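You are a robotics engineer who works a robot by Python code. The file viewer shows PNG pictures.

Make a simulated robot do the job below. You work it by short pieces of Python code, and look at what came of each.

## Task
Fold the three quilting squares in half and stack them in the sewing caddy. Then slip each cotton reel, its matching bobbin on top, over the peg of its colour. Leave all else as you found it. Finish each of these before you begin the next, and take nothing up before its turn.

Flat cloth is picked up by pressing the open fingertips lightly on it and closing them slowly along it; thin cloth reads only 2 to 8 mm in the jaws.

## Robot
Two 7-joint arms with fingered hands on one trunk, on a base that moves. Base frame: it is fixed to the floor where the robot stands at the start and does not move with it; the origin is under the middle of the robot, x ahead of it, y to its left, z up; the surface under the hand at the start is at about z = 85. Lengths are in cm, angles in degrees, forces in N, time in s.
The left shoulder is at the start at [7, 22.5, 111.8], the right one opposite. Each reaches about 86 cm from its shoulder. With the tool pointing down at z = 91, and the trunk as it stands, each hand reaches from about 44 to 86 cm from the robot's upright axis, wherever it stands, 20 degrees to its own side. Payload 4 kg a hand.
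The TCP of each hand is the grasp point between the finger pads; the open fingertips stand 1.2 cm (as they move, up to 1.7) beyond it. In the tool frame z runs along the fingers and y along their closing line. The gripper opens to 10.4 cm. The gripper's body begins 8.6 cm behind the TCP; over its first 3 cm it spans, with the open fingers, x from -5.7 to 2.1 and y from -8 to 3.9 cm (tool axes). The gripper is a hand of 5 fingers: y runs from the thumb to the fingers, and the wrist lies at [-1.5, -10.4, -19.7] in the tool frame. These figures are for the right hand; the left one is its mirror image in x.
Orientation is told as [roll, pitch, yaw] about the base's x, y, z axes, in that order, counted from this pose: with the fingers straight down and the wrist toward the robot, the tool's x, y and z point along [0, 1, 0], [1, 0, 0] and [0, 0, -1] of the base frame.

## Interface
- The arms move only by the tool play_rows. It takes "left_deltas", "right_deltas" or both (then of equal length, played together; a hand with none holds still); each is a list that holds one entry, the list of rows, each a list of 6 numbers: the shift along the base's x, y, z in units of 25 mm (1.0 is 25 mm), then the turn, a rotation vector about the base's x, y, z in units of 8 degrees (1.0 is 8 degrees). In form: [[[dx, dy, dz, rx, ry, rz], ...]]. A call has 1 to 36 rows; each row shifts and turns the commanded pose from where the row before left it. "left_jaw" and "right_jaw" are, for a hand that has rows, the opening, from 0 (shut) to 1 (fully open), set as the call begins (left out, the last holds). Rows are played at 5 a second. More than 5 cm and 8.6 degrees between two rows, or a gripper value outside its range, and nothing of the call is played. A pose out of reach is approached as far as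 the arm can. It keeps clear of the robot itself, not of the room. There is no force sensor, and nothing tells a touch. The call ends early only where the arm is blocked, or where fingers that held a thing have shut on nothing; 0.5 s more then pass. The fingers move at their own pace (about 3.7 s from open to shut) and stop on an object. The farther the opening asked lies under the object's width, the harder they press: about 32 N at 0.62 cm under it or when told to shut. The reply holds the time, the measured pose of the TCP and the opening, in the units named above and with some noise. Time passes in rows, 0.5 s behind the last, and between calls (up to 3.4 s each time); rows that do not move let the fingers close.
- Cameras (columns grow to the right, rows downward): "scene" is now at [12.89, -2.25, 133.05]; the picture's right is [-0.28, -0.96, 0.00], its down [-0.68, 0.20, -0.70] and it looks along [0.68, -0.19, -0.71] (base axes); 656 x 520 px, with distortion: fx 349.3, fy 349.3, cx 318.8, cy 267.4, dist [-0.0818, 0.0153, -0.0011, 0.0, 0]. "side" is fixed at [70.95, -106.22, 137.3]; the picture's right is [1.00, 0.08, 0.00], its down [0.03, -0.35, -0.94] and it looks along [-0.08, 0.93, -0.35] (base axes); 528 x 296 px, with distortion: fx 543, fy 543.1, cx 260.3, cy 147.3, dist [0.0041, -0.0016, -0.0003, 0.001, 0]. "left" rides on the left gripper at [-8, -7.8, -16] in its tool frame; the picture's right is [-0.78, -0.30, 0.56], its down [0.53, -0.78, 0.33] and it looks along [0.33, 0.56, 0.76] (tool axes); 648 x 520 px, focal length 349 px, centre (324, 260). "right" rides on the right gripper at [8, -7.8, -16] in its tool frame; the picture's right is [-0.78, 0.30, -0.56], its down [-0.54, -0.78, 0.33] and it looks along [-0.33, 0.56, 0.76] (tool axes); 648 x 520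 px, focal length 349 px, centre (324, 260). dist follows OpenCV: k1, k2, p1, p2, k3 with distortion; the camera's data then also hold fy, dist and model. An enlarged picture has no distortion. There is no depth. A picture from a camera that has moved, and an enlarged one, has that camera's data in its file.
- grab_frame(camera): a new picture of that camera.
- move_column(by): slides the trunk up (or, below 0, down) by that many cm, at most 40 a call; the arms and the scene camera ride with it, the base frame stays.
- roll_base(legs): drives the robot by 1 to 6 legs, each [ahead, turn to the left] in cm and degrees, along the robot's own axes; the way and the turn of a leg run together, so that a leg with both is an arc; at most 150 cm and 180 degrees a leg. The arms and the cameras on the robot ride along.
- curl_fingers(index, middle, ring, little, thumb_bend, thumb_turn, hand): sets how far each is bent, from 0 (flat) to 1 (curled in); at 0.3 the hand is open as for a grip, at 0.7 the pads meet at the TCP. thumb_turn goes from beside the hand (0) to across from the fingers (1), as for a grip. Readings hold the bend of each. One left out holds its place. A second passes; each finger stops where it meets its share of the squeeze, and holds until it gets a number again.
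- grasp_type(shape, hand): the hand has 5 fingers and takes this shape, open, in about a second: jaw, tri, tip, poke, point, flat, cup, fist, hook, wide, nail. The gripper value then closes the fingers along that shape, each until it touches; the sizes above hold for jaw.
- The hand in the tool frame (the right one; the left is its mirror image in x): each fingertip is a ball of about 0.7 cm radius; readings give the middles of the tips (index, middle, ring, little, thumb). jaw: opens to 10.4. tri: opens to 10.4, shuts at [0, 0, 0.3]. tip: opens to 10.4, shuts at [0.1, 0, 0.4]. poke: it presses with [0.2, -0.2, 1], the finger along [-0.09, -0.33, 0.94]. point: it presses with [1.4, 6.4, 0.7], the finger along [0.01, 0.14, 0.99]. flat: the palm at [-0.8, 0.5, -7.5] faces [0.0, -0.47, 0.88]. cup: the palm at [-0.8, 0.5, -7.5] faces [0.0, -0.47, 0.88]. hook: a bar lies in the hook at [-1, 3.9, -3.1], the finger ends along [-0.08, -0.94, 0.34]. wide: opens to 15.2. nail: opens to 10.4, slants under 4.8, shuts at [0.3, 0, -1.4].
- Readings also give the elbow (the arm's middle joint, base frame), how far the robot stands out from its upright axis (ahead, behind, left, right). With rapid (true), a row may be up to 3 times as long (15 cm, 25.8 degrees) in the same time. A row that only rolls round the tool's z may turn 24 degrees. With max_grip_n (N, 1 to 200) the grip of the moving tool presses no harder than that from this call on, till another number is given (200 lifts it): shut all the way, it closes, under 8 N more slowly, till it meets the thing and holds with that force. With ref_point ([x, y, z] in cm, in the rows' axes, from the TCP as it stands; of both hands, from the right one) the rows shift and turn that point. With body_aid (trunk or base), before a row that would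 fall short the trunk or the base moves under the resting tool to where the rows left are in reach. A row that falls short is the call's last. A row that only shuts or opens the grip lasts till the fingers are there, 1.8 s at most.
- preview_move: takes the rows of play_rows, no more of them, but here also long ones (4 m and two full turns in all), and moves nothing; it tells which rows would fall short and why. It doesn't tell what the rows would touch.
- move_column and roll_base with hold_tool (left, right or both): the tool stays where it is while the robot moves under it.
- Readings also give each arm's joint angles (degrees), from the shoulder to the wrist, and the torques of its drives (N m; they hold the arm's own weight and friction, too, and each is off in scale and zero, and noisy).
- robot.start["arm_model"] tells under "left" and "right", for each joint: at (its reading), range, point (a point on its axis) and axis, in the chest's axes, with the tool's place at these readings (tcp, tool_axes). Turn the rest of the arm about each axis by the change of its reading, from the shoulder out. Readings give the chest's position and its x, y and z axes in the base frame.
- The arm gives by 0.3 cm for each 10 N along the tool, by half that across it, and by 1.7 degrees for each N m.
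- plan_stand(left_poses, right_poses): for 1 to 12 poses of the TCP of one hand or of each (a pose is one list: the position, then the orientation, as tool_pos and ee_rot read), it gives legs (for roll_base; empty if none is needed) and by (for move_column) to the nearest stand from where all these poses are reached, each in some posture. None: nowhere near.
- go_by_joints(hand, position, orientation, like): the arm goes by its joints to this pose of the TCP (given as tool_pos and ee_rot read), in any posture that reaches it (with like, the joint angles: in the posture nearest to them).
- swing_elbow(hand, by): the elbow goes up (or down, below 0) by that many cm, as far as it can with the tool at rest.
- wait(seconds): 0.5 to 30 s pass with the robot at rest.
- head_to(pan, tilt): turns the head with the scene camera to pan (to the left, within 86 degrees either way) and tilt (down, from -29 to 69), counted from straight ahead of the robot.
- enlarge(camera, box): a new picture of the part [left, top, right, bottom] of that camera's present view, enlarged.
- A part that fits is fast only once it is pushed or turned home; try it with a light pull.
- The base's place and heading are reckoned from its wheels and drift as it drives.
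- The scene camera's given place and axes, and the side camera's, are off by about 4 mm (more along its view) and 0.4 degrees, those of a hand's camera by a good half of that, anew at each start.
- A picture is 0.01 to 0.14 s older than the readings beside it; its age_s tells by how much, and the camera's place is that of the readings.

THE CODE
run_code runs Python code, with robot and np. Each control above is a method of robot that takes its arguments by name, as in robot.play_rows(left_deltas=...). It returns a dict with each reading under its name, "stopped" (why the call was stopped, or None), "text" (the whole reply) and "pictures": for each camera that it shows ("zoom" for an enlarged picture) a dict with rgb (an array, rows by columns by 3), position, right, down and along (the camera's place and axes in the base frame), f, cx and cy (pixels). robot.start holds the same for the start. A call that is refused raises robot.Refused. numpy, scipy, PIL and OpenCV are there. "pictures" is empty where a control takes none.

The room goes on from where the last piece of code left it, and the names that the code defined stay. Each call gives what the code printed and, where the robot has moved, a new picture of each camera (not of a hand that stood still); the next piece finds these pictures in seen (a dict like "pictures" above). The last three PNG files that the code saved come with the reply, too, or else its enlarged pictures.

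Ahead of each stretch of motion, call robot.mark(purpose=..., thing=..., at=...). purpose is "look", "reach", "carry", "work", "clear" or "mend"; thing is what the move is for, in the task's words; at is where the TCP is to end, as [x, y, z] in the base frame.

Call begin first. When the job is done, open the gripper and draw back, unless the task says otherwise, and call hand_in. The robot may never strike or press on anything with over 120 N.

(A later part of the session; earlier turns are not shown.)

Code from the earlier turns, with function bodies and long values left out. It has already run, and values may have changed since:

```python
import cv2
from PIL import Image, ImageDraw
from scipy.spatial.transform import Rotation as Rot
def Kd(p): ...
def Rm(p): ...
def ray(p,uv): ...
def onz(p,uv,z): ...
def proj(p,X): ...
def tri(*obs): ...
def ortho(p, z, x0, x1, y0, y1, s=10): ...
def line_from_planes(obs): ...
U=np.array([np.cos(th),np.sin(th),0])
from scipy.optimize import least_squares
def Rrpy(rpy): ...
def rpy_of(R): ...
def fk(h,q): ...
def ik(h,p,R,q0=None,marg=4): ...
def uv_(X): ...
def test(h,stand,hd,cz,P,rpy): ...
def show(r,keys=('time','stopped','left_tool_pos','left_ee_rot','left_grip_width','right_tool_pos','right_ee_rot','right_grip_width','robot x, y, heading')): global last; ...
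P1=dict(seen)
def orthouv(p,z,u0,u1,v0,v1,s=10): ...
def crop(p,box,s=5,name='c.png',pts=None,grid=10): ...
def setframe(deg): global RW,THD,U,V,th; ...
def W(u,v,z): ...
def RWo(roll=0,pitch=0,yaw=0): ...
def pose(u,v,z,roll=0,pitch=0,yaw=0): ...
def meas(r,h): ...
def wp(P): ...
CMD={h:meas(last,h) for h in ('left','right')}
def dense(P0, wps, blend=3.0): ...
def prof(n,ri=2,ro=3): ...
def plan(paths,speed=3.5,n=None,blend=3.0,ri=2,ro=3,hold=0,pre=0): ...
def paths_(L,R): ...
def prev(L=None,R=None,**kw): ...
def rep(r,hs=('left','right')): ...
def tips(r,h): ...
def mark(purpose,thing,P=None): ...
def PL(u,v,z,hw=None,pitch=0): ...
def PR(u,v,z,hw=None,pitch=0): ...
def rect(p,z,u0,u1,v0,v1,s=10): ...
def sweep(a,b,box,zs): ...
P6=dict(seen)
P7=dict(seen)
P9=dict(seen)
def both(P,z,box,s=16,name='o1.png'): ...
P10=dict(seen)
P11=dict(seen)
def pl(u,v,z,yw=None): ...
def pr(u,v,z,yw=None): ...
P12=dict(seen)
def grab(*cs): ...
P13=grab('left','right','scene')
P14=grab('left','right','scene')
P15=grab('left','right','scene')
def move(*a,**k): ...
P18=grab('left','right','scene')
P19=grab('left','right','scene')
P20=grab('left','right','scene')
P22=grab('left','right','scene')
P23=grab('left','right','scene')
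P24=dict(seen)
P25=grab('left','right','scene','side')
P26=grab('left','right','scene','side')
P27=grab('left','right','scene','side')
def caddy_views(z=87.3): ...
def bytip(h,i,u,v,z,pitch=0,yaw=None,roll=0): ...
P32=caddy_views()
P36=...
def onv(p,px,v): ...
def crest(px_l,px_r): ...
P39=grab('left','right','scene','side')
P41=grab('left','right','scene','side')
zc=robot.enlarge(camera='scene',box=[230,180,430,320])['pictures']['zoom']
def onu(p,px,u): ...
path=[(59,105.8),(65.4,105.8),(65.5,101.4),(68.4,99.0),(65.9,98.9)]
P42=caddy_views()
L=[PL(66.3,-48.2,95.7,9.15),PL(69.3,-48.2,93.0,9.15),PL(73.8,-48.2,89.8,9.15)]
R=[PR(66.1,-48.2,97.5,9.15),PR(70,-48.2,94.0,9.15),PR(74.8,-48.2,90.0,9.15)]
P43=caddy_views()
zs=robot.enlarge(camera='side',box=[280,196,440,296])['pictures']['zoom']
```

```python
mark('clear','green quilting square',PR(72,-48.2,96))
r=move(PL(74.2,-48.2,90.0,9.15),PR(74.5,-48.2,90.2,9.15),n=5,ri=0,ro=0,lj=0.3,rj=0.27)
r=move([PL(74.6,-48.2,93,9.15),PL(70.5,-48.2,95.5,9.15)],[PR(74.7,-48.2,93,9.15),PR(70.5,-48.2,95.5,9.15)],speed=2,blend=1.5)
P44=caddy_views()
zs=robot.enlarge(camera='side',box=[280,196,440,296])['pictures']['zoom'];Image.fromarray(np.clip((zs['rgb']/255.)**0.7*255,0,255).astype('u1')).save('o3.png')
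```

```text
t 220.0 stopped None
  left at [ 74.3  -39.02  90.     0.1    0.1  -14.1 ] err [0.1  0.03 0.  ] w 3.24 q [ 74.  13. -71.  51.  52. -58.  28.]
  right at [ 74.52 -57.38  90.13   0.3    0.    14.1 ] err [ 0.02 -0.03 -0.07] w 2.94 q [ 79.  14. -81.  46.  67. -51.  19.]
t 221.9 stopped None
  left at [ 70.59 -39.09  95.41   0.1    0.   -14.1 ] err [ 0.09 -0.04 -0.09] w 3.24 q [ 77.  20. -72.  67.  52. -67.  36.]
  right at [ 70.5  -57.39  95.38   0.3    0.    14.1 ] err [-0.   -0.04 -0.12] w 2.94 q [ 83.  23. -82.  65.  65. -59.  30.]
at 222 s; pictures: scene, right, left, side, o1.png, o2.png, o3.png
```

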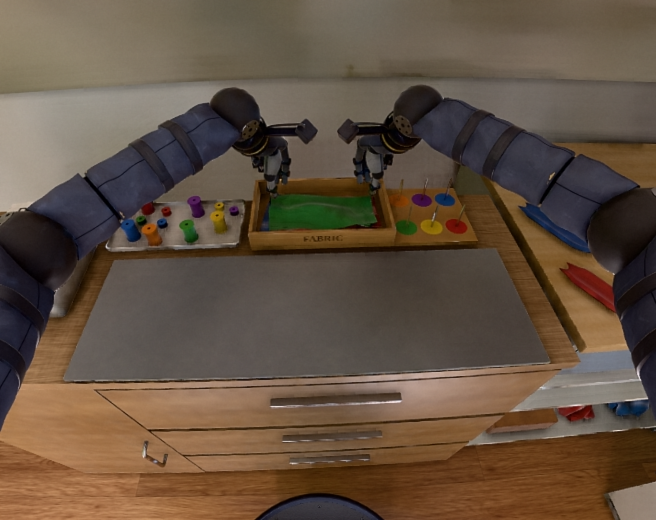

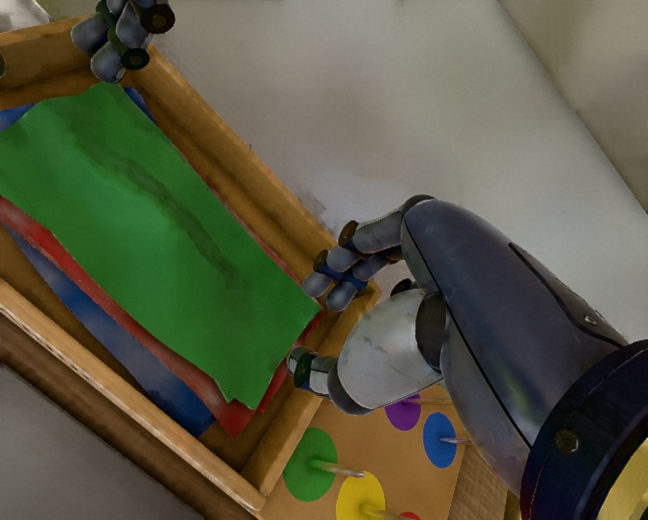

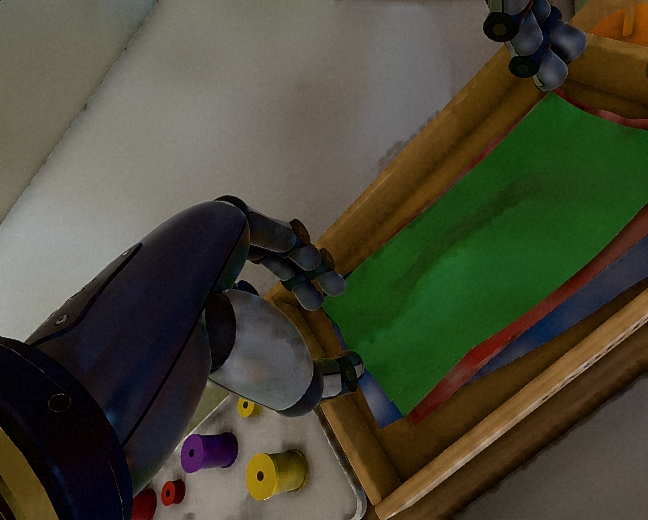

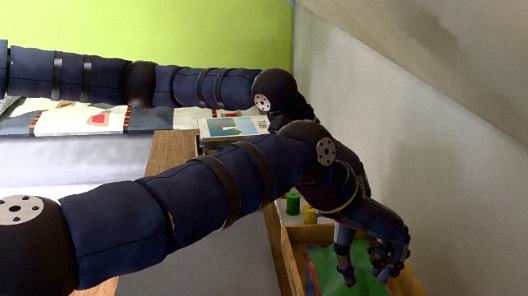

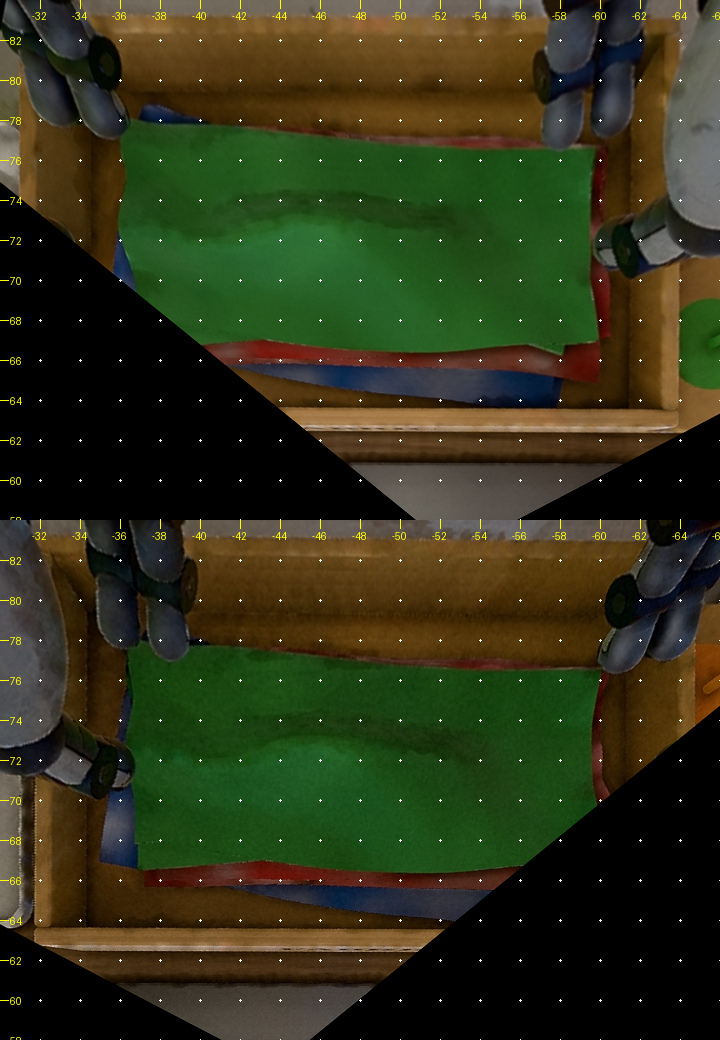

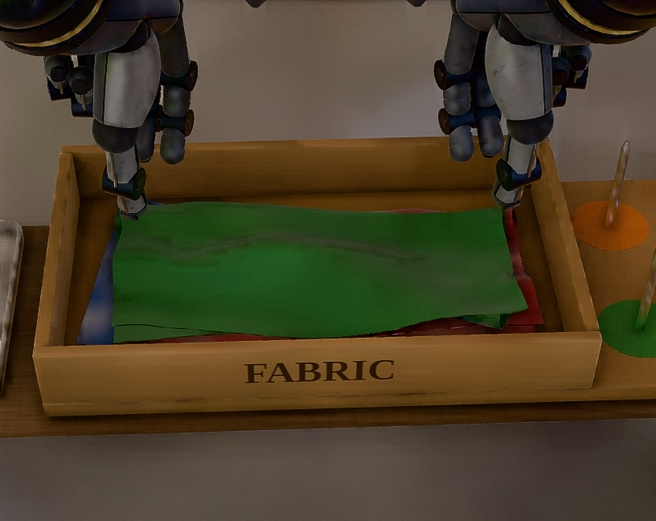

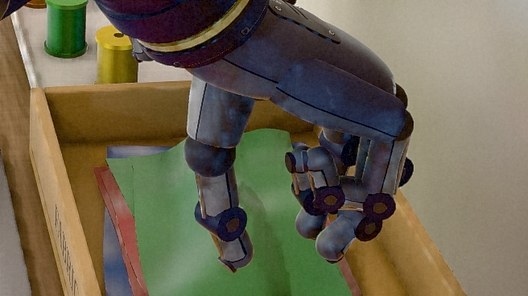

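```python
mark('work','green quilting square',pr(69,-56.3,88,18))
a=(pose(69.2,-40.2,88.05,0,-1,-18),pose(69.0,-56.4,88.05,0,-1,18))
r=move([pose(69.2,-40.2,91,0,-1,-18),a[0]],[pose(69.0,-56.4,91,0,-1,18),a[1]],n=8,ri=1,ro=4,lj=0.14,rj=0.14,blend=1.5)
print(tips(r,'left'),tips(r,'right'),r['left_bend'],r['right_bend'])
```

```text
t 223.8 stopped None
  left at [ 69.25 -40.27  88.05  -0.1   -0.8  -18.  ] err [ 0.05 -0.07  0.  ] w 1.35 q [ 70.  20. -74.  68.  49. -59.  36.]
  right at [ 69.   -56.41  88.02  -0.1   -1.1   18.1 ] err [ 0.   -0.01 -0.03] w 1.51 q [ 77.  24. -85.  67.  61. -50.  30.]
[[ 70.31 -41.61  87.68]
 [ 70.91 -39.83  87.75]
 [ 69.25 -37.64  93.63]
 [ 69.5  -36.61  94.21]
 [ 67.89 -39.79  87.71]] [[ 70.09 -55.22  87.67]
 [ 70.59 -56.86  87.7 ]
 [ 68.97 -59.05  93.5 ]
 [ 69.26 -60.06  94.26]
 [ 67.57 -56.85  87.67]] [0.65, 0.65, 0.95, 0.96, 0.65, 1.0] [0.64, 0.65, 0.95, 0.96, 0.64, 1.0]
at 224 s; pictures: scene, right, left, side
```

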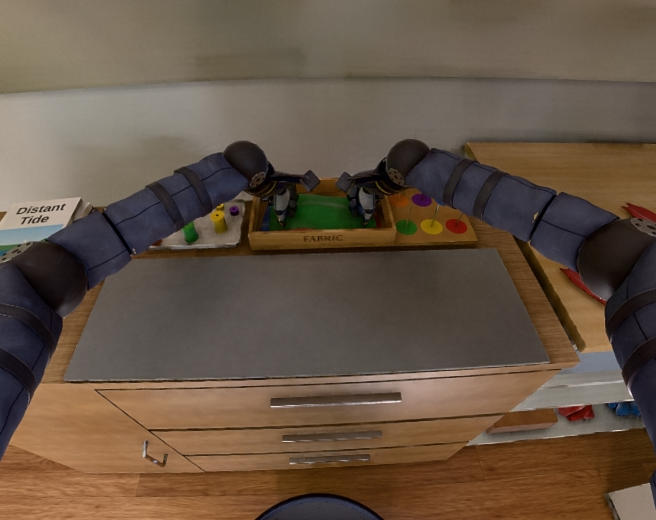

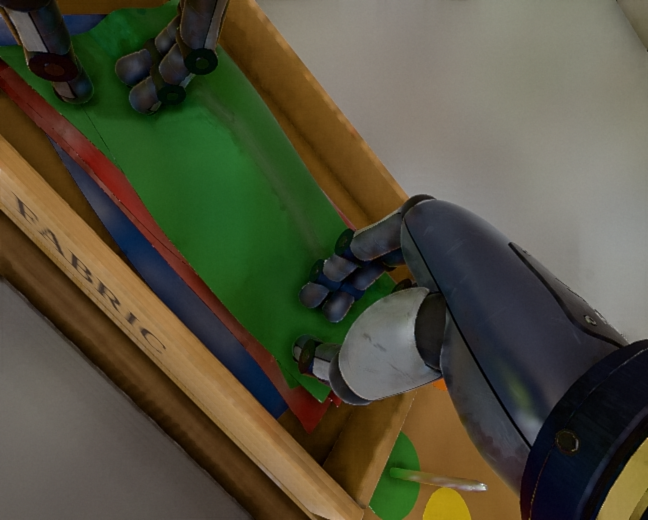

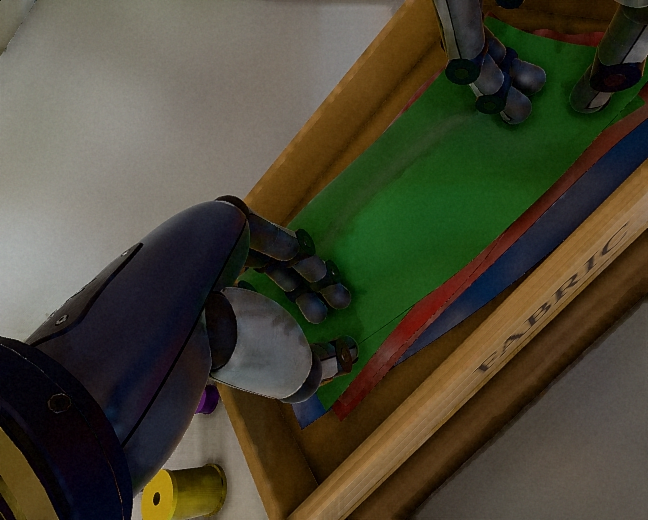

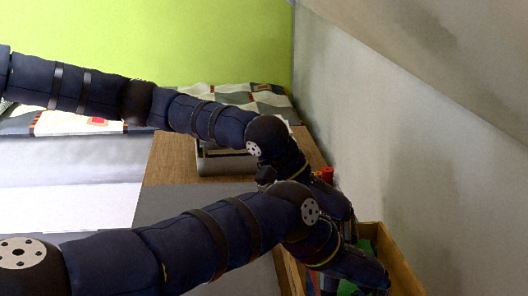

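```python
P45=dict(seen)
a=orthouv(P45['right'],87.2,62,82,-64,-34,30);b=orthouv(P45['left'],87.2,62,82,-64,-34,30)
Image.fromarray(np.clip((np.vstack([a,b])/255.)**0.6*255,0,255).astype('u1')).save('o1.png')
```

```text
at 224 s; pictures: o1.png
```

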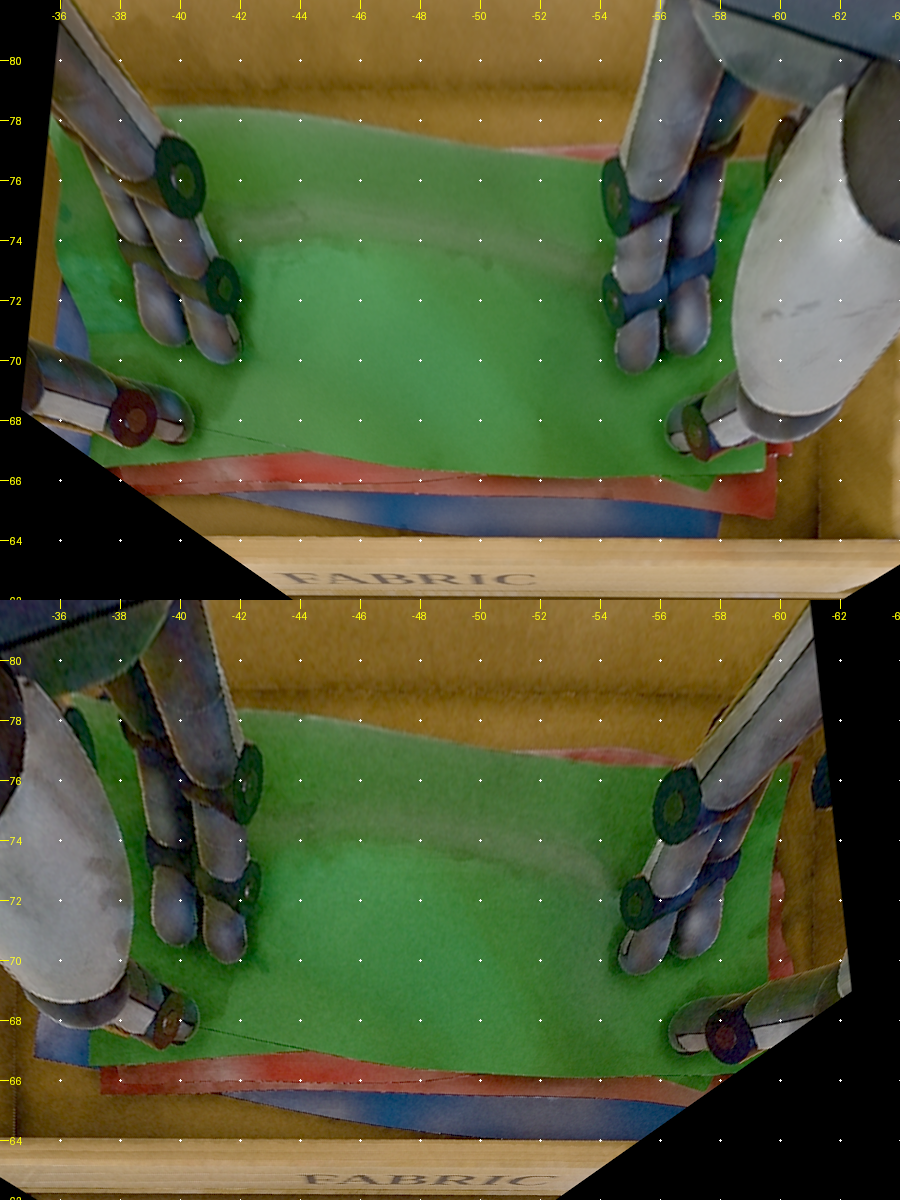

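```python
r=move(None,bytip('right',4,67.6,-56.85,87.42,-4,18),n=2,ri=0,ro=1);print(tips(r,'right'))
r=robot.curl_fingers(index=0.47,middle=0.47,hand='right');last=r;print(tips(r,'right'))
r=robot.curl_fingers(index=0.3,middle=0.3,hand='right');last=r;print(tips(r,'right'));rep(r)
P46=caddy_views()
```

```text
t 224.5 stopped None
  right at [ 69.   -56.42  88.12   0.1   -4.2   18.1 ] err [-0.01  0.    0.28] w 1.27 q [ 76.  26. -85.  70.  57. -48.  33.]
[[ 70.1  -55.22  87.84]
 [ 70.61 -56.86  87.87]
 [ 68.7  -59.17  93.54]
 [ 68.94 -60.2   94.29]
 [ 67.67 -56.92  87.61]]
[[ 71.82 -54.9   87.97]
 [ 72.55 -56.43  88.  ]
 [ 68.7  -59.17  93.55]
 [ 68.94 -60.2   94.3 ]
 [ 67.67 -56.92  87.62]]
[[ 73.37 -54.29  88.01]
 [ 74.98 -55.63  88.16]
 [ 68.68 -59.14  93.56]
 [ 68.93 -60.16  94.31]
 [ 67.66 -56.89  87.63]]
t 227.1 stopped None
  left at [ 69.19 -40.26  88.09  -0.1   -0.8  -18.  ] err [-0.01 -0.06  0.04] w 1.4 q [ 70.  20. -74.  68.  49. -59.  36.]
  right at [ 68.98 -56.39  88.14   0.1   -4.2   18.1 ] err [-0.03  0.03  0.3 ] w 4.91 q [ 76.  26. -85.  70.  57. -48.  33.]
at 227 s; pictures: scene, right, side, o1.png, o2.png
```

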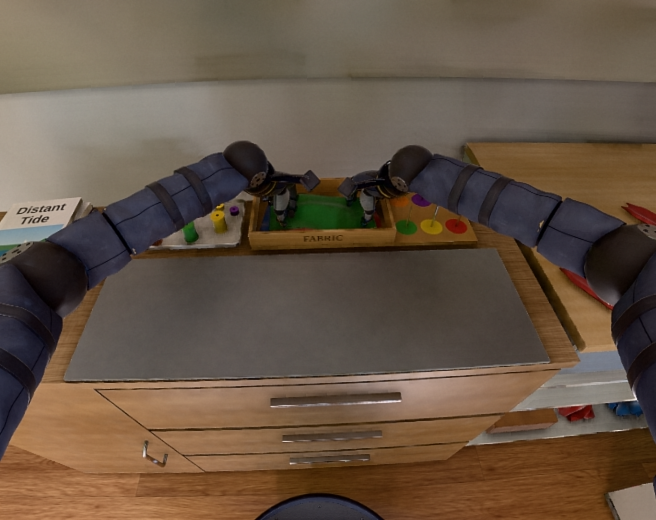

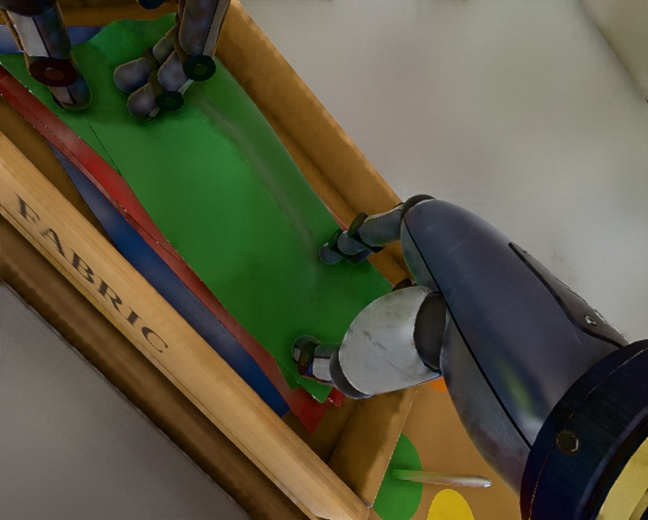

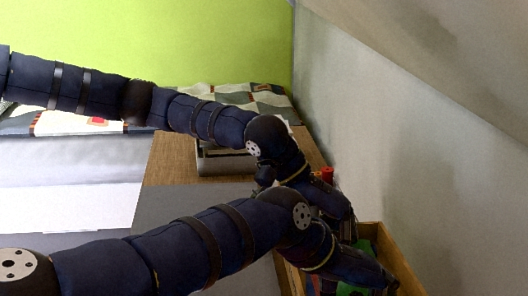

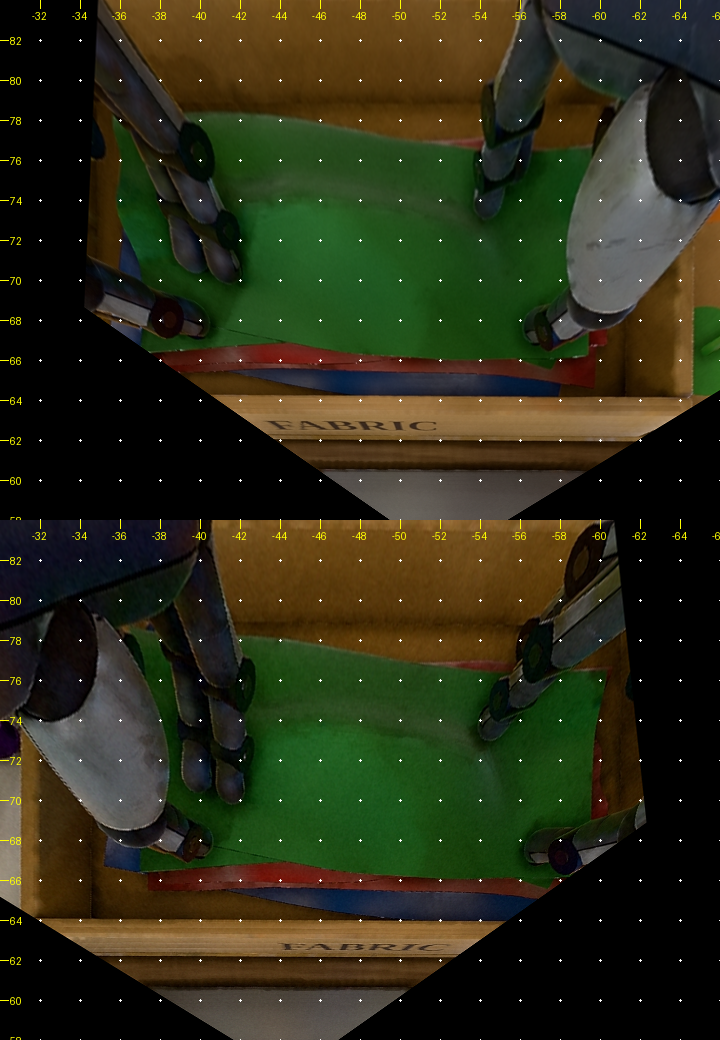

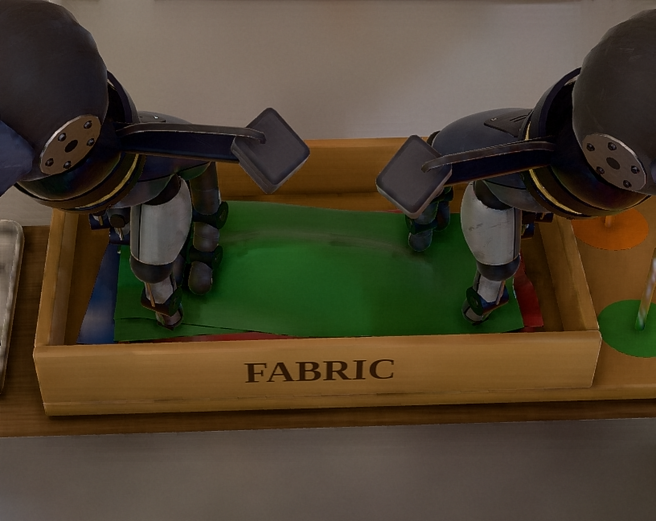

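```python
reel0={};bob0={};peg0={}
for n,k in [('red',[(P39['left'],(215,130)),(P1['left'],(263,284))]),('blue',[(P39['left'],(236,175)),(P36['left'],(193,144))]),('orange',[(P39['left'],(281,138)),(P39['right'],(306,49))]),('green',[(P39['left'],(339,61)),(P39['right'],(374,119))]),('purple',[(P39['left'],(297,40)),(P39['right'],(406,89))]),('yellow',[(P1['left'],(373,251)),(P39['right'],(427,160))])]:
    X,e=tri(*k);reel0[n]=uv_(X);print('reel',n,uv_(X),e)
for n,p,px in [('orange',P39['left'],(210,179)),('green',P25['left'],(235,466)),('blue',P25['left'],(264,453)),('red',P25['left'],(254,425)),('yellow',P1['left'],(355,229)),('purple',P1['left'],(379,222))]:
    bob0[n]=uv_(onz(p,px,86.9));print('bob',n,bob0[n])
for n,b,t in [('green',[(P9['right'],(256,96)),(P9['left'],(342,146))],[(P9['right'],(283,46)),(P9['left'],(275,68))]),('yellow',[(P9['right'],(299,140)),(P9['left'],(388,105))],[(P9['right'],(334,99)),(P9['left'],(359,56))]),('red',[(P9['right'],(339,180)),(P9['left'],(436,59))],[(P9['right'],(379,148)),(P7['right'],(430,103))]),
 ('orange',[(P9['right'],(299,61)),(P9['left'],(308,108))],[(P9['right'],(328,15)),(P12['right'],(324,0))]),('purple',[(P9['right'],(334,101)),(P9['left'],(345,69))],[(P9['right'],(369,61)),(P9['left'],(315,23))]),('blue',[(P9['right'],(369,137)),(P9['left'],(384,28))],[(P9['right'],(405,104)),(P7['right'],(452,60))])]:
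    B,e=tri(*b);T,e2=tri(*t);peg0[n]=uv_(B);print('peg',n,uv_(B),e,uv_(T),e2)
def chain(stand,hd,cz,pts):
    q=None;out=[]
    for P,yw in pts:
        Rz=Rot.from_euler('z',-hd,degrees=True).as_matrix()
        q,e=ik('right',Rz@(np.array(P)-[stand[0],stand[1],cz]),Rz@Rrpy([0,0,yw]),q);out.append((np.round(q),round(e,2)))
    return out
for st,hd,cz in [((-1,-44.2),58,118),((0,-26),32,118),((0,-22),28,118),((0,-28),38,118)]:
    print(st,hd,cz)
    for o in chain(st,hd,cz,[((67,-25,89),20),((76,-7,89),28),((74.5,-3,87),30),((70,-40,100),0),((67,-66,98),-20),((75.5,-78,98),-25),((75.5,-78,90),-25)]): print('  ',o)
```

```text
reel red [76.35 -7.44 89.12] [0.24, 0.24]
reel blue [67.89 -6.86 88.89] [0.02, 0.02]
reel orange [ 65.08 -12.07  89.73] [0.01, 0.01]
reel green [ 66.39 -19.48  89.52] [0.05, 0.05]
reel purple [ 75.26 -19.51  88.97] [0.17, 0.17]
reel yellow [ 69.34 -25.64  89.2 ] [0.12, 0.12]
bob orange [74.49 -3.36 86.9 ]
bob green [72.51 -7.16 86.9 ]
bob blue [ 71.24 -12.46  86.9 ]
bob red [ 75.15 -12.42  86.9 ]
bob yellow [ 75.86 -24.45  86.9 ]
bob purple [ 74.23 -28.08  86.9 ]
peg green [ 68.11 -66.12  85.77] [0.0, 0.0] [ 59.87 -67.08  98.61] [1.68, 1.68]
peg yellow [ 67.39 -71.86  86.12] [0.06, 0.06] [ 67.08 -71.87  92.28] [0.06, 0.06]
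peg red [ 67.07 -77.41  86.33] [0.05, 0.05] [ 66.78 -77.48  92.44] [0.02, 0.02]
peg orange [ 77.45 -66.08  85.71] [0.11, 0.11] [111.98 -59.76  74.56] [0.66, 0.66]
peg purple [ 76.38 -71.83  86.28] [0.02, 0.02] [ 76.2  -71.88  92.33] [0.03, 0.03]
peg blue [ 76.81 -77.59  86.05] [0.0, 0.0] [ 75.07 -77.32  92.76] [0.01, 0.01]
(-1, -44.2) 58 118
   (array([ 53.,  77., -64., 105.,  44., -69.,  74.]), np.float64(0.0))
   (array([ 70.,  42., -66.,  51.,  48., -60.,  43.]), np.float64(0.0))
   (array([ 71.,  34., -67.,  41.,  47., -56.,  41.]), np.float64(0.0))
   (array([ 72.,  99., -71., 113.,  57., -79.,  75.]), np.float64(0.0))
   (array([ 77., 135., -88., 116.,  60., -64.,  70.]), np.float64(0.0))
   (array([ 81., 128., -90.,  84.,  69., -56.,  49.]), np.float64(0.0))
   (array([  86.,  126., -104.,   82.,   64.,  -46.,   55.]), np.float64(0.0))
(0, -26) 32 118
   (array([ 55.,  63., -62., 104.,  45., -67.,  56.]), np.float64(0.0))
   (array([ 69.,  29., -65.,  58.,  47., -61.,  35.]), np.float64(0.0))
   (array([ 69.,  23., -67.,  53.,  46., -58.,  35.]), np.float64(0.0))
   (array([ 68.,  82., -63., 106.,  58., -75.,  58.]), np.float64(0.0))
   (array([ 69., 110., -77.,  98.,  68., -56.,  51.]), np.float64(0.0))
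   (array([ 72.,  95., -75.,  57.,  79., -53.,  24.]), np.float64(0.0))
   (array([ 64.,  92., -85.,  54.,  87., -39.,  27.]), np.float64(0.0))
(0, -22) 28 118
   (array([ 55.,  63., -62., 103.,  47., -65.,  51.]), np.float64(0.0))
   (array([ 69.,  28., -66.,  60.,  49., -60.,  32.]), np.float64(0.0))
   (array([ 69.,  23., -67.,  56.,  47., -58.,  32.]), np.float64(0.0))
   (array([ 68.,  80., -62., 103.,  59., -73.,  52.]), np.float64(0.0))
   (array([ 68., 105., -75.,  92.,  70., -54.,  45.]), np.float64(0.0))
   (array([ 72.,  86., -70.,  45.,  79., -55.,  14.]), np.float64(0.0))
   (array([ 61.,  83., -75.,  41.,  90., -42.,  14.]), np.float64(0.0))
(0, -28) 38 118
   (array([ 53.,  71., -63., 108.,  45., -65.,  61.]), np.float64(0.0))
   (array([ 68.,  36., -66.,  63.,  48., -61.,  39.]), np.float64(0.0))
   (array([ 68.,  30., -67.,  59.,  46., -59.,  39.]), np.float64(0.0))
   (array([ 69.,  91., -66., 109.,  59., -73.,  61.]), np.float64(0.0))
   (array([ 72., 118., -82., 102.,  67., -55.,  53.]), np.float64(0.0))
   (array([ 76., 104., -83.,  62.,  80., -52.,  27.]), np.float64(0.0))
   (array([ 72., 101., -97.,  60.,  87., -37.,  30.]), np.float64(0.0))
at 227 s; pictures: none, as the robot has not moved
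```

```python
mark('clear','green quilting square',pr(64,-54,100,10))
pL,RL=CMD['left'];pR,RR=CMD['right']
r=move([(pL+W(0,0,5),RL),pl(63,-33,101,8),pl(46,-22,104,0)],[(pR+W(0,0,5),RR),pr(66,-55.5,98,14),pr(64,-54,100,10)],speed=3.2,ri=3,blend=3)
P47=grab('left','right','scene','side')
q=robot.enlarge(camera='right',box=[0,40,340,420])['pictures']['zoom'];Image.fromarray(np.clip((q['rgb']/255.)**0.7*255,0,255).astype('u1')).save('o1.png')
q=robot.enlarge(camera='side',box=[290,216,420,296])['pictures']['zoom'];Image.fromarray(np.clip((q['rgb']/255.)**0.7*255,0,255).astype('u1')).save('o2.png')
q=robot.enlarge(camera='scene',box=[245,165,405,255])['pictures']['zoom'];Image.fromarray(np.clip((q['rgb']/255.)**0.7*255,0,255).astype('u1')).save('o3.png')
```

```text
t 230.6 stopped None
  left at [ 46.06 -21.97 103.99  -0.3   -0.1   -0.  ] err [ 0.06  0.03 -0.01] w 1.4 q [ 76.  66. -61. 133.  63. -90.  64.]
  right at [ 64.02 -54.04  99.86   0.2    0.    10.1 ] err [ 0.02 -0.04 -0.14] w 5.94 q [ 87.  27. -82.  85.  60. -70.  48.]
at 231 s; pictures: scene, right, left, side, o1.png, o2.png, o3.png
```

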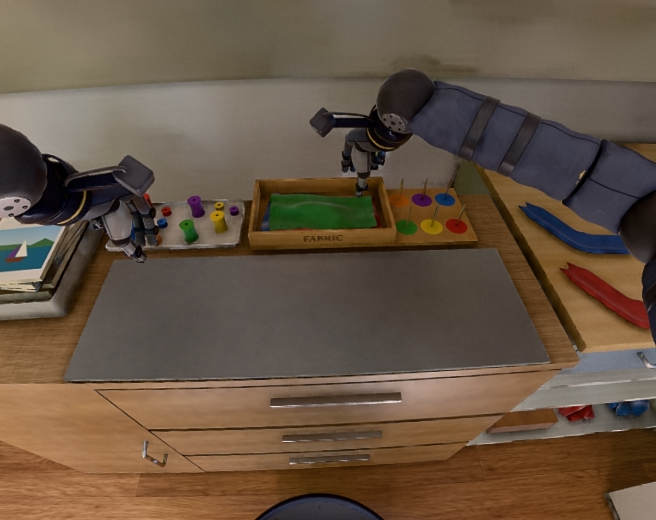

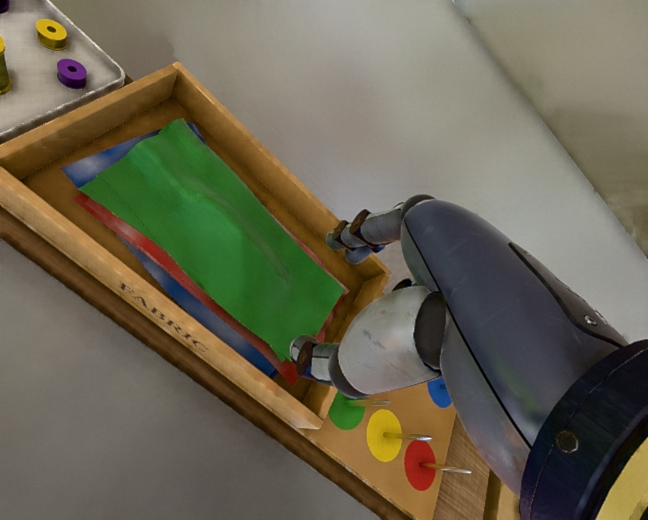

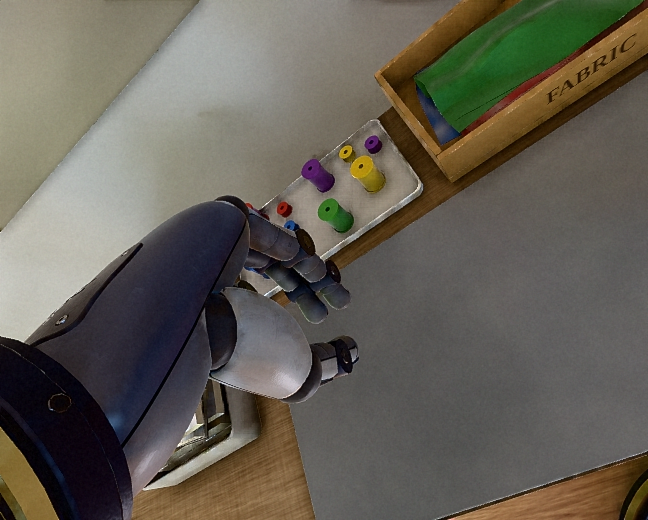

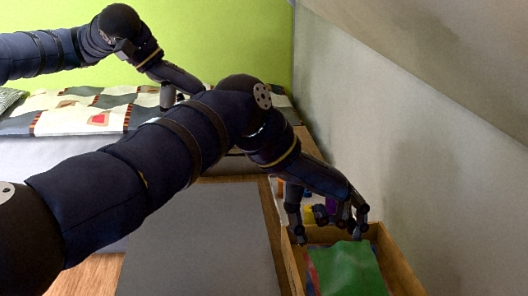

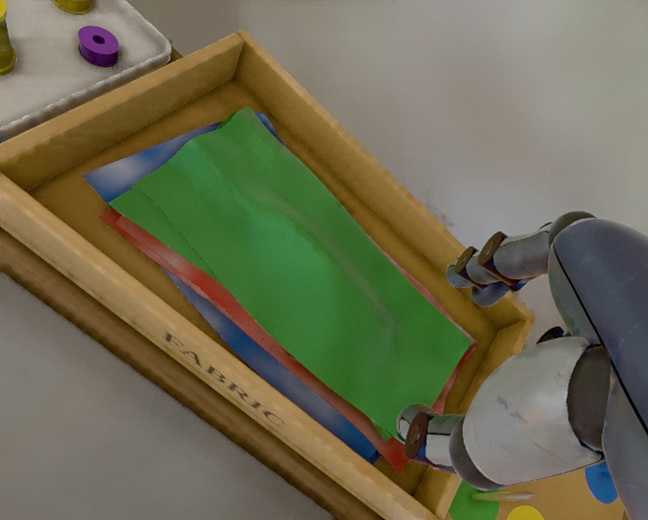

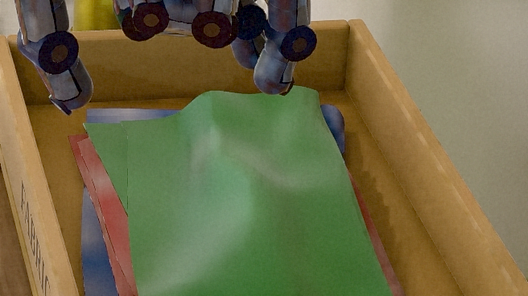

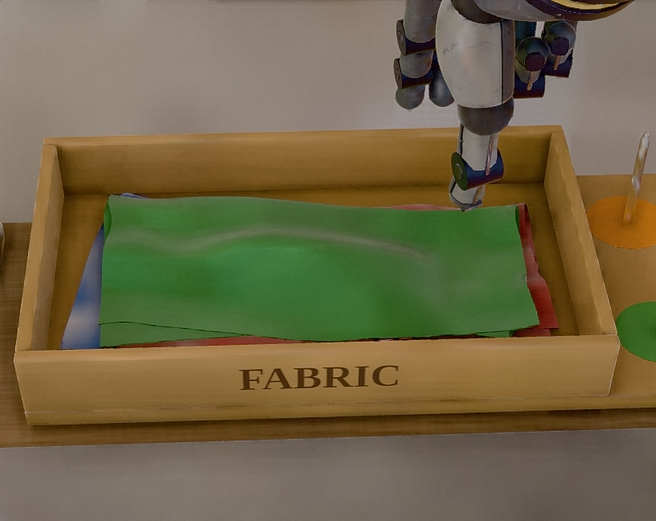

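```python
mark('reach','yellow cotton reel',pr(69.3,-25.6,88.5,20))
r=robot.roll_base(legs=[[0,58]],hold_tool='right');last=r;print(r['text'])
r=robot.head_to(pan=-52,tilt=42);last=r
for h in ('left','right'): CMD[h]=meas(last,h)
rep(r)
```

```text
time: 239.4
left_tool_pos: [3.5, 8.29, 103.97]
left_ee_rot: [0.1, 0.0, 68.6]
left_grip_width: 1.4
left_shape: tri
left_bend: [0.65, 0.65, 0.95, 0.96, 0.65, 1.0]
left_fingertips: [[-0.94, 1.42, 0.39], [0.94, 1.44, 0.32], [2.5, -0.67, -5.53], [3.55, -0.81, -6.18], [0.04, -1.44, 0.32]]
left_joint angles: [76.8, 65.4, -61.0, 132.7, 63.2, -91.2, 64.0]
left_joint torques: [11.19, 1.3, 6.09, -1.29, -0.75, 0.17, 0.08]
left_elbow: [-31.4, -2.5, 114.8]
right_tool_pos: [72.68, -41.3, 99.9]
right_ee_rot: [0.3, 0.0, 21.0]
right_grip_width: 5.94
right_shape: fingers
right_bend: [0.3, 0.3, 0.95, 0.96, 0.66, 1.0]
right_fingertips: [[0.58, 5.94, 0.27], [-1.14, 5.92, 0.41], [-2.51, -0.74, -5.49], [-3.56, -0.77, -6.25], [0.01, -1.59, 0.47]]
right_joint angles: [83.3, 126.2, -82.5, 124.9, 66.8, -63.7, 50.9]
right_joint torques: [-1.2, 2.41, 8.29, 0.14, -0.37, 0.66, -0.08]
right_elbow: [48.6, -73.8, 119.7]
trunk travel left (down, up): [-66.9, 27.1]
robot x, y, heading: [7.01, -43.59, 66.2]
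stands out: [52.0, 27.0, 59.0, 66.0]
chest position: [6.99, -43.65, 117.4]
chest axes: [[0.4043, 0.9146, -0.0002], [-0.9146, 0.4043, 0.0001], [0.0002, 0.0001, 1.0]]
head pan, tilt: [-0.1, 49.9]
t 241.1 stopped None
  left at [  4.95   7.51 103.98   0.1    0.    58.2 ] err [0. 0. 0.] w 1.4 q [ 77.  65. -61. 133.  63. -91.  64.]
  right at [ 64.03 -53.76  99.91   0.3    0.    10.6 ] err [0. 0. 0.] w 5.94 q [ 83. 126. -82. 125.  67. -64.  51.]
at 241 s; pictures: scene, left, side
```

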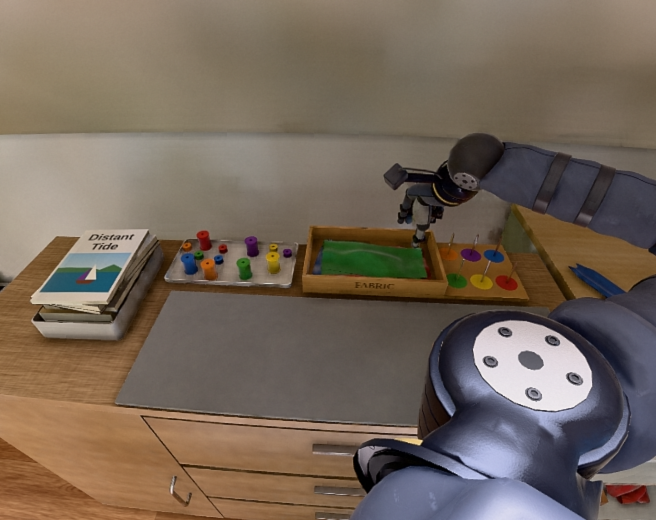

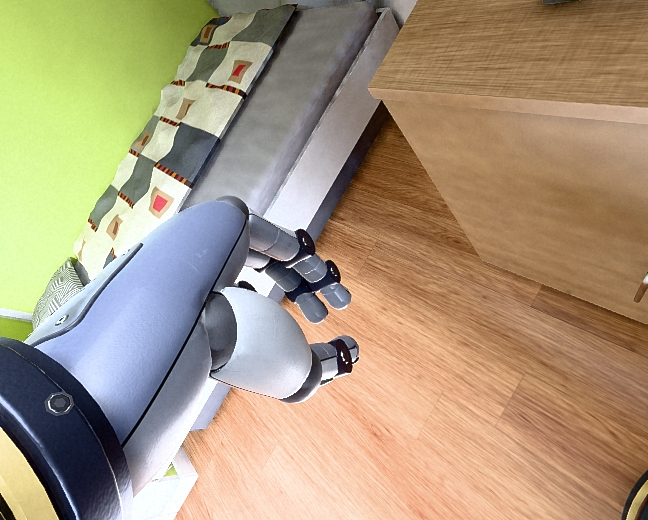

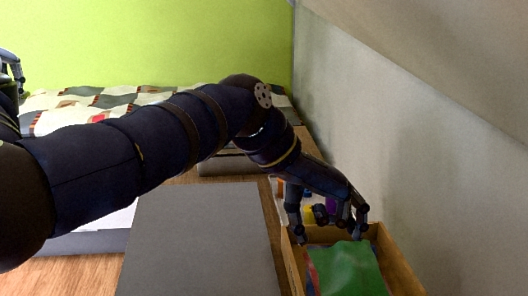

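```python
P48=grab('right','scene')
def shift_between(a,b,z,box):
    A,_=rect(a,z,*box,s=20);B,_=rect(b,z,*box,s=20)
    ga=cv2.cvtColor(A.astype('f4'),cv2.COLOR_RGB2GRAY);gb=cv2.cvtColor(B.astype('f4'),cv2.COLOR_RGB2GRAY)
    M=np.eye(2,3,dtype='f4');cc,M=cv2.findTransformECC(ga,gb,M,cv2.MOTION_TRANSLATION,(3,200,1e-6),None,5)
    return cc,-M[1,2]/20,-M[0,2]/20
for z,box in [(86.3,(63,71,-80,-69)),(87,(64,78,-50,-35)),(86.5,(72,78,-30,-23))]:
    print(box,shift_between(P47['right'],P48['right'],z,box))
def zoom_at(cam,X,half=30,P=None):
    p=(P or grab(cam))[cam];c=proj(p,X);H,Wd=p['rgb'].shape[:2];hw=half*Wd/H
    b=[c[0]-hw,c[1]-half,c[0]+hw,c[1]+half]
    dx=max(0,-b[0])-max(0,b[2]-Wd);dy=max(0,-b[1])-max(0,b[3]-H)
    return robot.enlarge(camera=cam,box=[float(b[0]+dx),float(b[1]+dy),float(b[2]+dx),float(b[3]+dy)])['pictures']['zoom']
z1=zoom_at('right',W(67.2,-74.5,89),50,P48);z2=zoom_at('right',W(75,-26,87),45,P48);z3=zoom_at('scene',W(71,-72,89),45,P48)
for i,z in enumerate((z1,z2,z3)): Image.fromarray(z['rgb']).save(f'o{i+1}.png');print(z['f'],z['cx'],z['cy'],z['position'])
```

```text
(63, 71, -80, -69) (0.9754083648723194, np.float32(0.18008754), np.float32(0.26502204))
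(64, 78, -50, -35) (0.9626408523783097, np.float32(0.002390232), np.float32(0.27598256))
(72, 78, -30, -23) (0.9474166620600507, np.float32(-0.116816774), np.float32(0.32230568))
1813.2 -198.1 -745.2 [ 62.5  -36.69 115.83]
2014.6 1856.0 1493.0 [ 62.5  -36.69 115.83]
1907.2 -578.3 311.9 [ 17.2  -37.02 139.13]
at 241 s; pictures: o1.png, o2.png, o3.png
```

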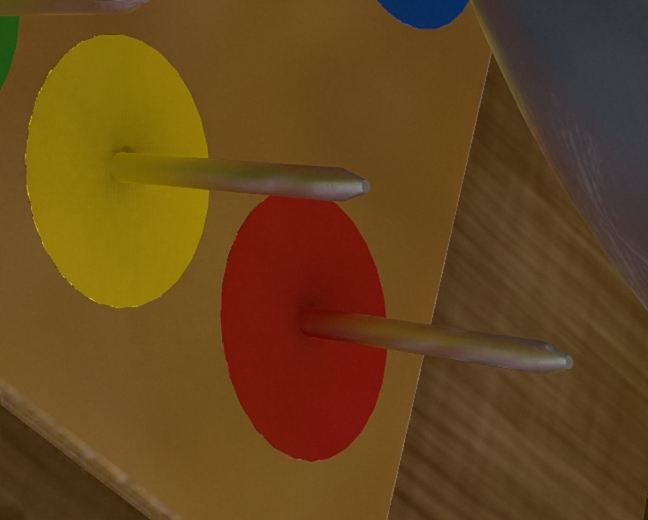

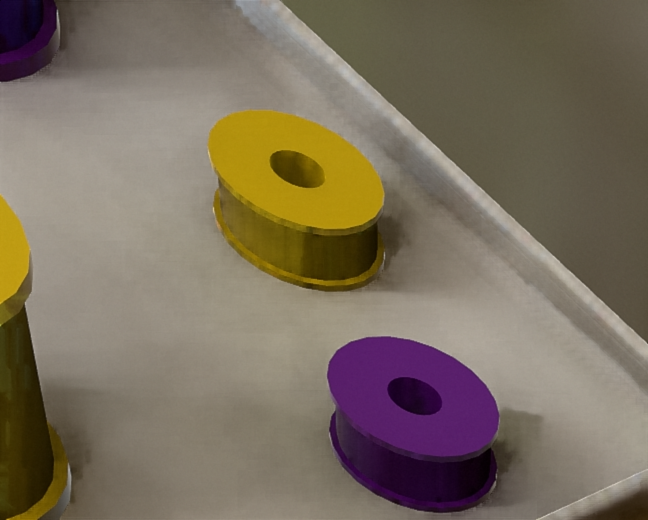

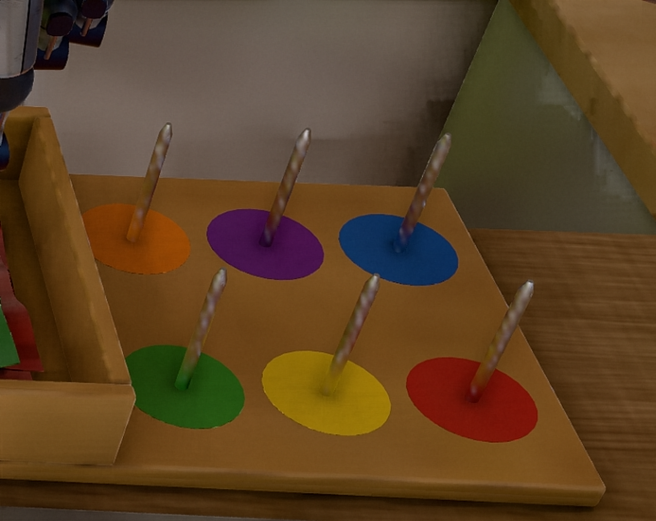

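```python
from scipy.ndimage import map_coordinates, gaussian_filter
# pixel convention: raw against enlarged
raw=P48['right'];H_,W_=raw['rgb'].shape[:2];s=z2['f']/raw['f']
uu,vv=np.meshgrid(np.arange(648),np.arange(520));mx=((uu-z2['cx'])/s+raw['cx']).astype('f4');my=((vv-z2['cy'])/s+raw['cy']).astype('f4')
A=cv2.cvtColor(cv2.remap(raw['rgb'],mx,my,cv2.INTER_CUBIC),cv2.COLOR_RGB2GRAY).astype('f4');B=cv2.GaussianBlur(cv2.cvtColor(z2['rgb'],cv2.COLOR_RGB2GRAY).astype('f4'),(0,0),3)
print('conv',cv2.findTransformECC(A[20:-20,20:-20],B[20:-20,20:-20],np.eye(2,3,dtype='f4'),cv2.MOTION_TRANSLATION,(3,100,1e-6),None,5),s)
def sample(img,q):
    return np.stack([map_coordinates(img[...,c],[q[...,1],q[...,0]],order=1,mode='nearest') for c in range(3)],-1)
def chroma(c): return c/(c.sum(-1,keepdims=True)+15)
HUE=dict(red=0,orange=27,yellow=50,green=122,blue=213,purple=285)
def hue_ok(c,n,tol=14):
    h=cv2.cvtColor((c.reshape(1,-1,3)/255).astype('f4'),cv2.COLOR_RGB2HSV)[0];d=np.abs((h[:,0]-HUE[n]+180)%360-180)
    return (d<tol)&(h[:,1]>0.45)
def disc_edges(p,C,rad,n,span=0.55,N=48):
    img=p['rgb'].astype(float);out=[]
    for a in np.linspace(0,2*np.pi,N,endpoint=False):
        rs=np.linspace(rad-span,rad+span,45);X=C+np.outer(rs,[np.cos(a),np.sin(a),0])
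        if ((X-p['position'])@p['along']).min()<3: continue
        q=proj(p,X)
        if q.min()<2 or q[:,0].max()>645 or q[:,1].max()>517: continue
        c=sample(img,q);ci,co=c[:5].mean(0),c[-5:].mean(0)
        ho=cv2.cvtColor((co.reshape(1,1,3)/255).astype('f4'),cv2.COLOR_RGB2HSV)[0,0]
        if not hue_ok(ci,n)[0] or not(25<ho[0]<42 and 0.45<ho[1]<0.9) or np.linalg.norm(ci-co)<22: continue
        t=(c-ci)@(co-ci)/np.sum((co-ci)**2)
        if np.abs(np.diff(t)).sum()>1.6: continue
        k=np.argmax(t>0.5)
        if k==0: continue
        f=(0.5-t[k-1])/(t[k]-t[k-1]);out.append(q[k-1]*(1-f)+q[k]*f)
    return np.array(out)
PEG={n:np.array(x) for n,x in dict(green=(67.3,-66.1),yellow=(67.3,-71.85),red=(67.2,-77.5),orange=(76.3,-66.1),purple=(76.3,-71.85),blue=(76.3,-77.6)).items()}
pics=[P[ 'right'] for P in (P1,P6,P7,P9,P10,P11,P12,P13,P14,P15,P18,P19,P20,P22,P23,P24,P25,P26,P27,P32,P42,P43,P44,P47)]
OBS=[]
for i,p in enumerate(pics):
    for n in PEG:
        if n=='orange': continue
        e=disc_edges(p,W(*PEG[n],86.25),2.4,n)
        if len(e)>=14: OBS.append((i,n,e))
print(len(OBS),[(i,n,len(e)) for i,n,e in OBS])
```

```text
conv (0.9206539751721626, array([[1.  , 0.  , 1.98],
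       [0.  , 1.  , 2.24]], dtype=float32)) 5.777459133926011
79 [(0, 'yellow', 17), (0, 'purple', 45), (0, 'blue', 25), (1, 'yellow', 22), (1, 'purple', 23), (1, 'blue', 45), (2, 'yellow', 47), (2, 'red', 46), (2, 'purple', 40), (2, 'blue', 29), (3, 'yellow', 47), (3, 'red', 45), (3, 'purple', 42), (3, 'blue', 39), (4, 'yellow', 47), (4, 'red', 46), (4, 'purple', 39), (4, 'blue', 34), (5, 'yellow', 47), (5, 'red', 46), (5, 'blue', 25), (6, 'yellow', 45), (6, 'red', 27), (6, 'purple', 41), (6, 'blue', 38), (7, 'yellow', 46), (7, 'red', 45), (7, 'purple', 35), (7, 'blue', 30), (8, 'yellow', 46), (8, 'red', 36), (8, 'purple', 35), (8, 'blue', 33), (9, 'yellow', 46), (9, 'red', 30), (9, 'purple', 37), (9, 'blue', 33), (10, 'yellow', 46), (10, 'red', 45), (10, 'purple', 14), (11, 'yellow', 47), (11, 'red', 37), (11, 'purple', 35), (11, 'blue', 34), (12, 'yellow', 46), (12, 'red', 46), (12, 'purple', 29), (12, 'blue', 31), (13, 'yellow', 46), (13, 'red', 32), (13, 'purple', 35), (13, 'blue', 32), (14, 'yellow', 48), (14, 'red', 45), (14, 'purple', 20), (14, 'blue', 21), (15, 'yellow', 19), (15, 'red', 25), (16, 'yellow', 48), (16, 'red', 43), (16, 'blue', 24), (17, 'purple', 39), (17, 'blue', 28), (18, 'yellow', 20), (18, 'purple', 20), (18, 'blue', 38), (19, 'yellow', 41), (19, 'blue', 26), (20, 'yellow', 47), (20, 'red', 35), (20, 'blue', 34), (21, 'purple', 45), (21, 'blue', 17), (22, 'yellow', 22), (22, 'purple', 22), (22, 'blue', 46), (23, 'yellow', 45), (23, 'red', 35), (23, 'blue', 18)]
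at 241 s; pictures: none, as the robot has not moved
```

```python
def Kd(p):
    K=np.array([[p['f'],0,p['cx']-0.5],[0,p.get('fy',p['f']),p['cy']-0.5],[0,0,1.]]);return K,np.array(p.get('dist',np.zeros(5)),float)
HUE['green']=112
OBS=[]
for i,p in enumerate(pics):
    for n in PEG:
        if n=='orange': continue
        e=disc_edges(p,W(*PEG[n],86.25),2.4,n)
        if len(e)>=14: OBS.append((i,n,e))
names=['green','yellow','red','purple','blue']
def orth(p):
    Uu,_,Vt=np.linalg.svd(Rm(p));return Uu@Vt
def corr(p,m,d=None):
    R=orth(p);q=dict(p);t=m[:3]+(0 if d is None else d[:3]);w=m[3:6]+(0 if d is None else d[3:])
    q['position']=np.array(p['position'])+R.T@t;R2=(R.T@Rot.from_rotvec(np.radians(w)).as_matrix()).T
    q['right'],q['down'],q['along']=R2;return q
def rays(p,e):
    v=np.c_[(e[:,0]-p['cx']+.5)/p['f'],(e[:,1]-p['cy']+.5)/p['f'],np.ones(len(e))]@Rm(p);return v
def circ_res(p,e,C,rad):
    v=rays(p,e);o=p['position'];t=(C[2]-o[2])/v[:,2];X=o+v*t[:,None];d=X[:,:2]-C[:2];r=np.linalg.norm(d,axis=1)
    Y=np.c_[C[:2]+d/r[:,None]*rad,np.full(len(e),C[2])];T=np.c_[-d[:,1],d[:,0],0*r]/r[:,None]*0.01
    def pj(Z):
        c=(Z-o)@Rm(p).T;return c[:,:2]/c[:,2:]*p['f']
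    a=pj(Y);tt=pj(Y+T)-a;tt/=np.linalg.norm(tt,axis=1)[:,None];df=pj(X)-a
    return df[:,0]*tt[:,1]-df[:,1]*tt[:,0]
def res(x):
    m=x[:6];z,rad=x[6:8];C={n:W(x[8+2*k],x[9+2*k],z) for k,n in enumerate(names)};D=x[18:].reshape(-1,6)
    cp=[corr(p,m,D[i]) for i,p in enumerate(pics)]
    r=[circ_res(cp[i],e,C[n],rad)/0.5 for i,n,e in OBS]
    return np.r_[np.concatenate(r),m[:3]/0.2,m[3:]/0.25,(D[:,:3]/0.04).ravel(),(D[:,3:]/0.06).ravel()]
x0=np.r_[np.zeros(6),86.25,2.4,np.concatenate([PEG[n] for n in names]),np.zeros(6*len(pics))]
sol=least_squares(res,x0,loss='soft_l1',max_nfev=12)
x=sol.x;cov=np.linalg.inv(sol.jac.T@sol.jac);sd=np.sqrt(np.diag(cov))
np.set_printoptions(precision=3)
print('mount',x[:6],sd[:6]);print('z,rad',x[6:8],sd[6:8]);print(dict(zip(names,x[8:18].reshape(-1,2))),sd[8:10]);print('rms px',np.median(np.abs(sol.fun[:-6-6*len(pics)]))*0.5, x[18:].reshape(-1,6).std(0))
MOUNT=x[:6].copy();BOARD0=dict(zip(names,x[8:18].reshape(-1,2).copy()));ZB=x[6];RDISC=x[7]
```

```text
mount [-0.321 -0.324 -0.058 -0.24  -0.257  0.053] [0.201 0.152 0.201 0.033 0.032 0.037]
z,rad [86.102  2.379] [0.276 0.002]
{'green': array([ 66.931, -65.806]), 'yellow': array([ 66.9 , -71.41]), 'red': array([ 66.846, -77.014]), 'purple': array([ 76.099, -71.478]), 'blue': array([ 76.057, -77.086])} [0.113 0.122]
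rms px 0.10695356481583479 [0.014 0.012 0.015 0.023 0.012 0.028]
at 241 s; pictures: none, as the robot has not moved
```

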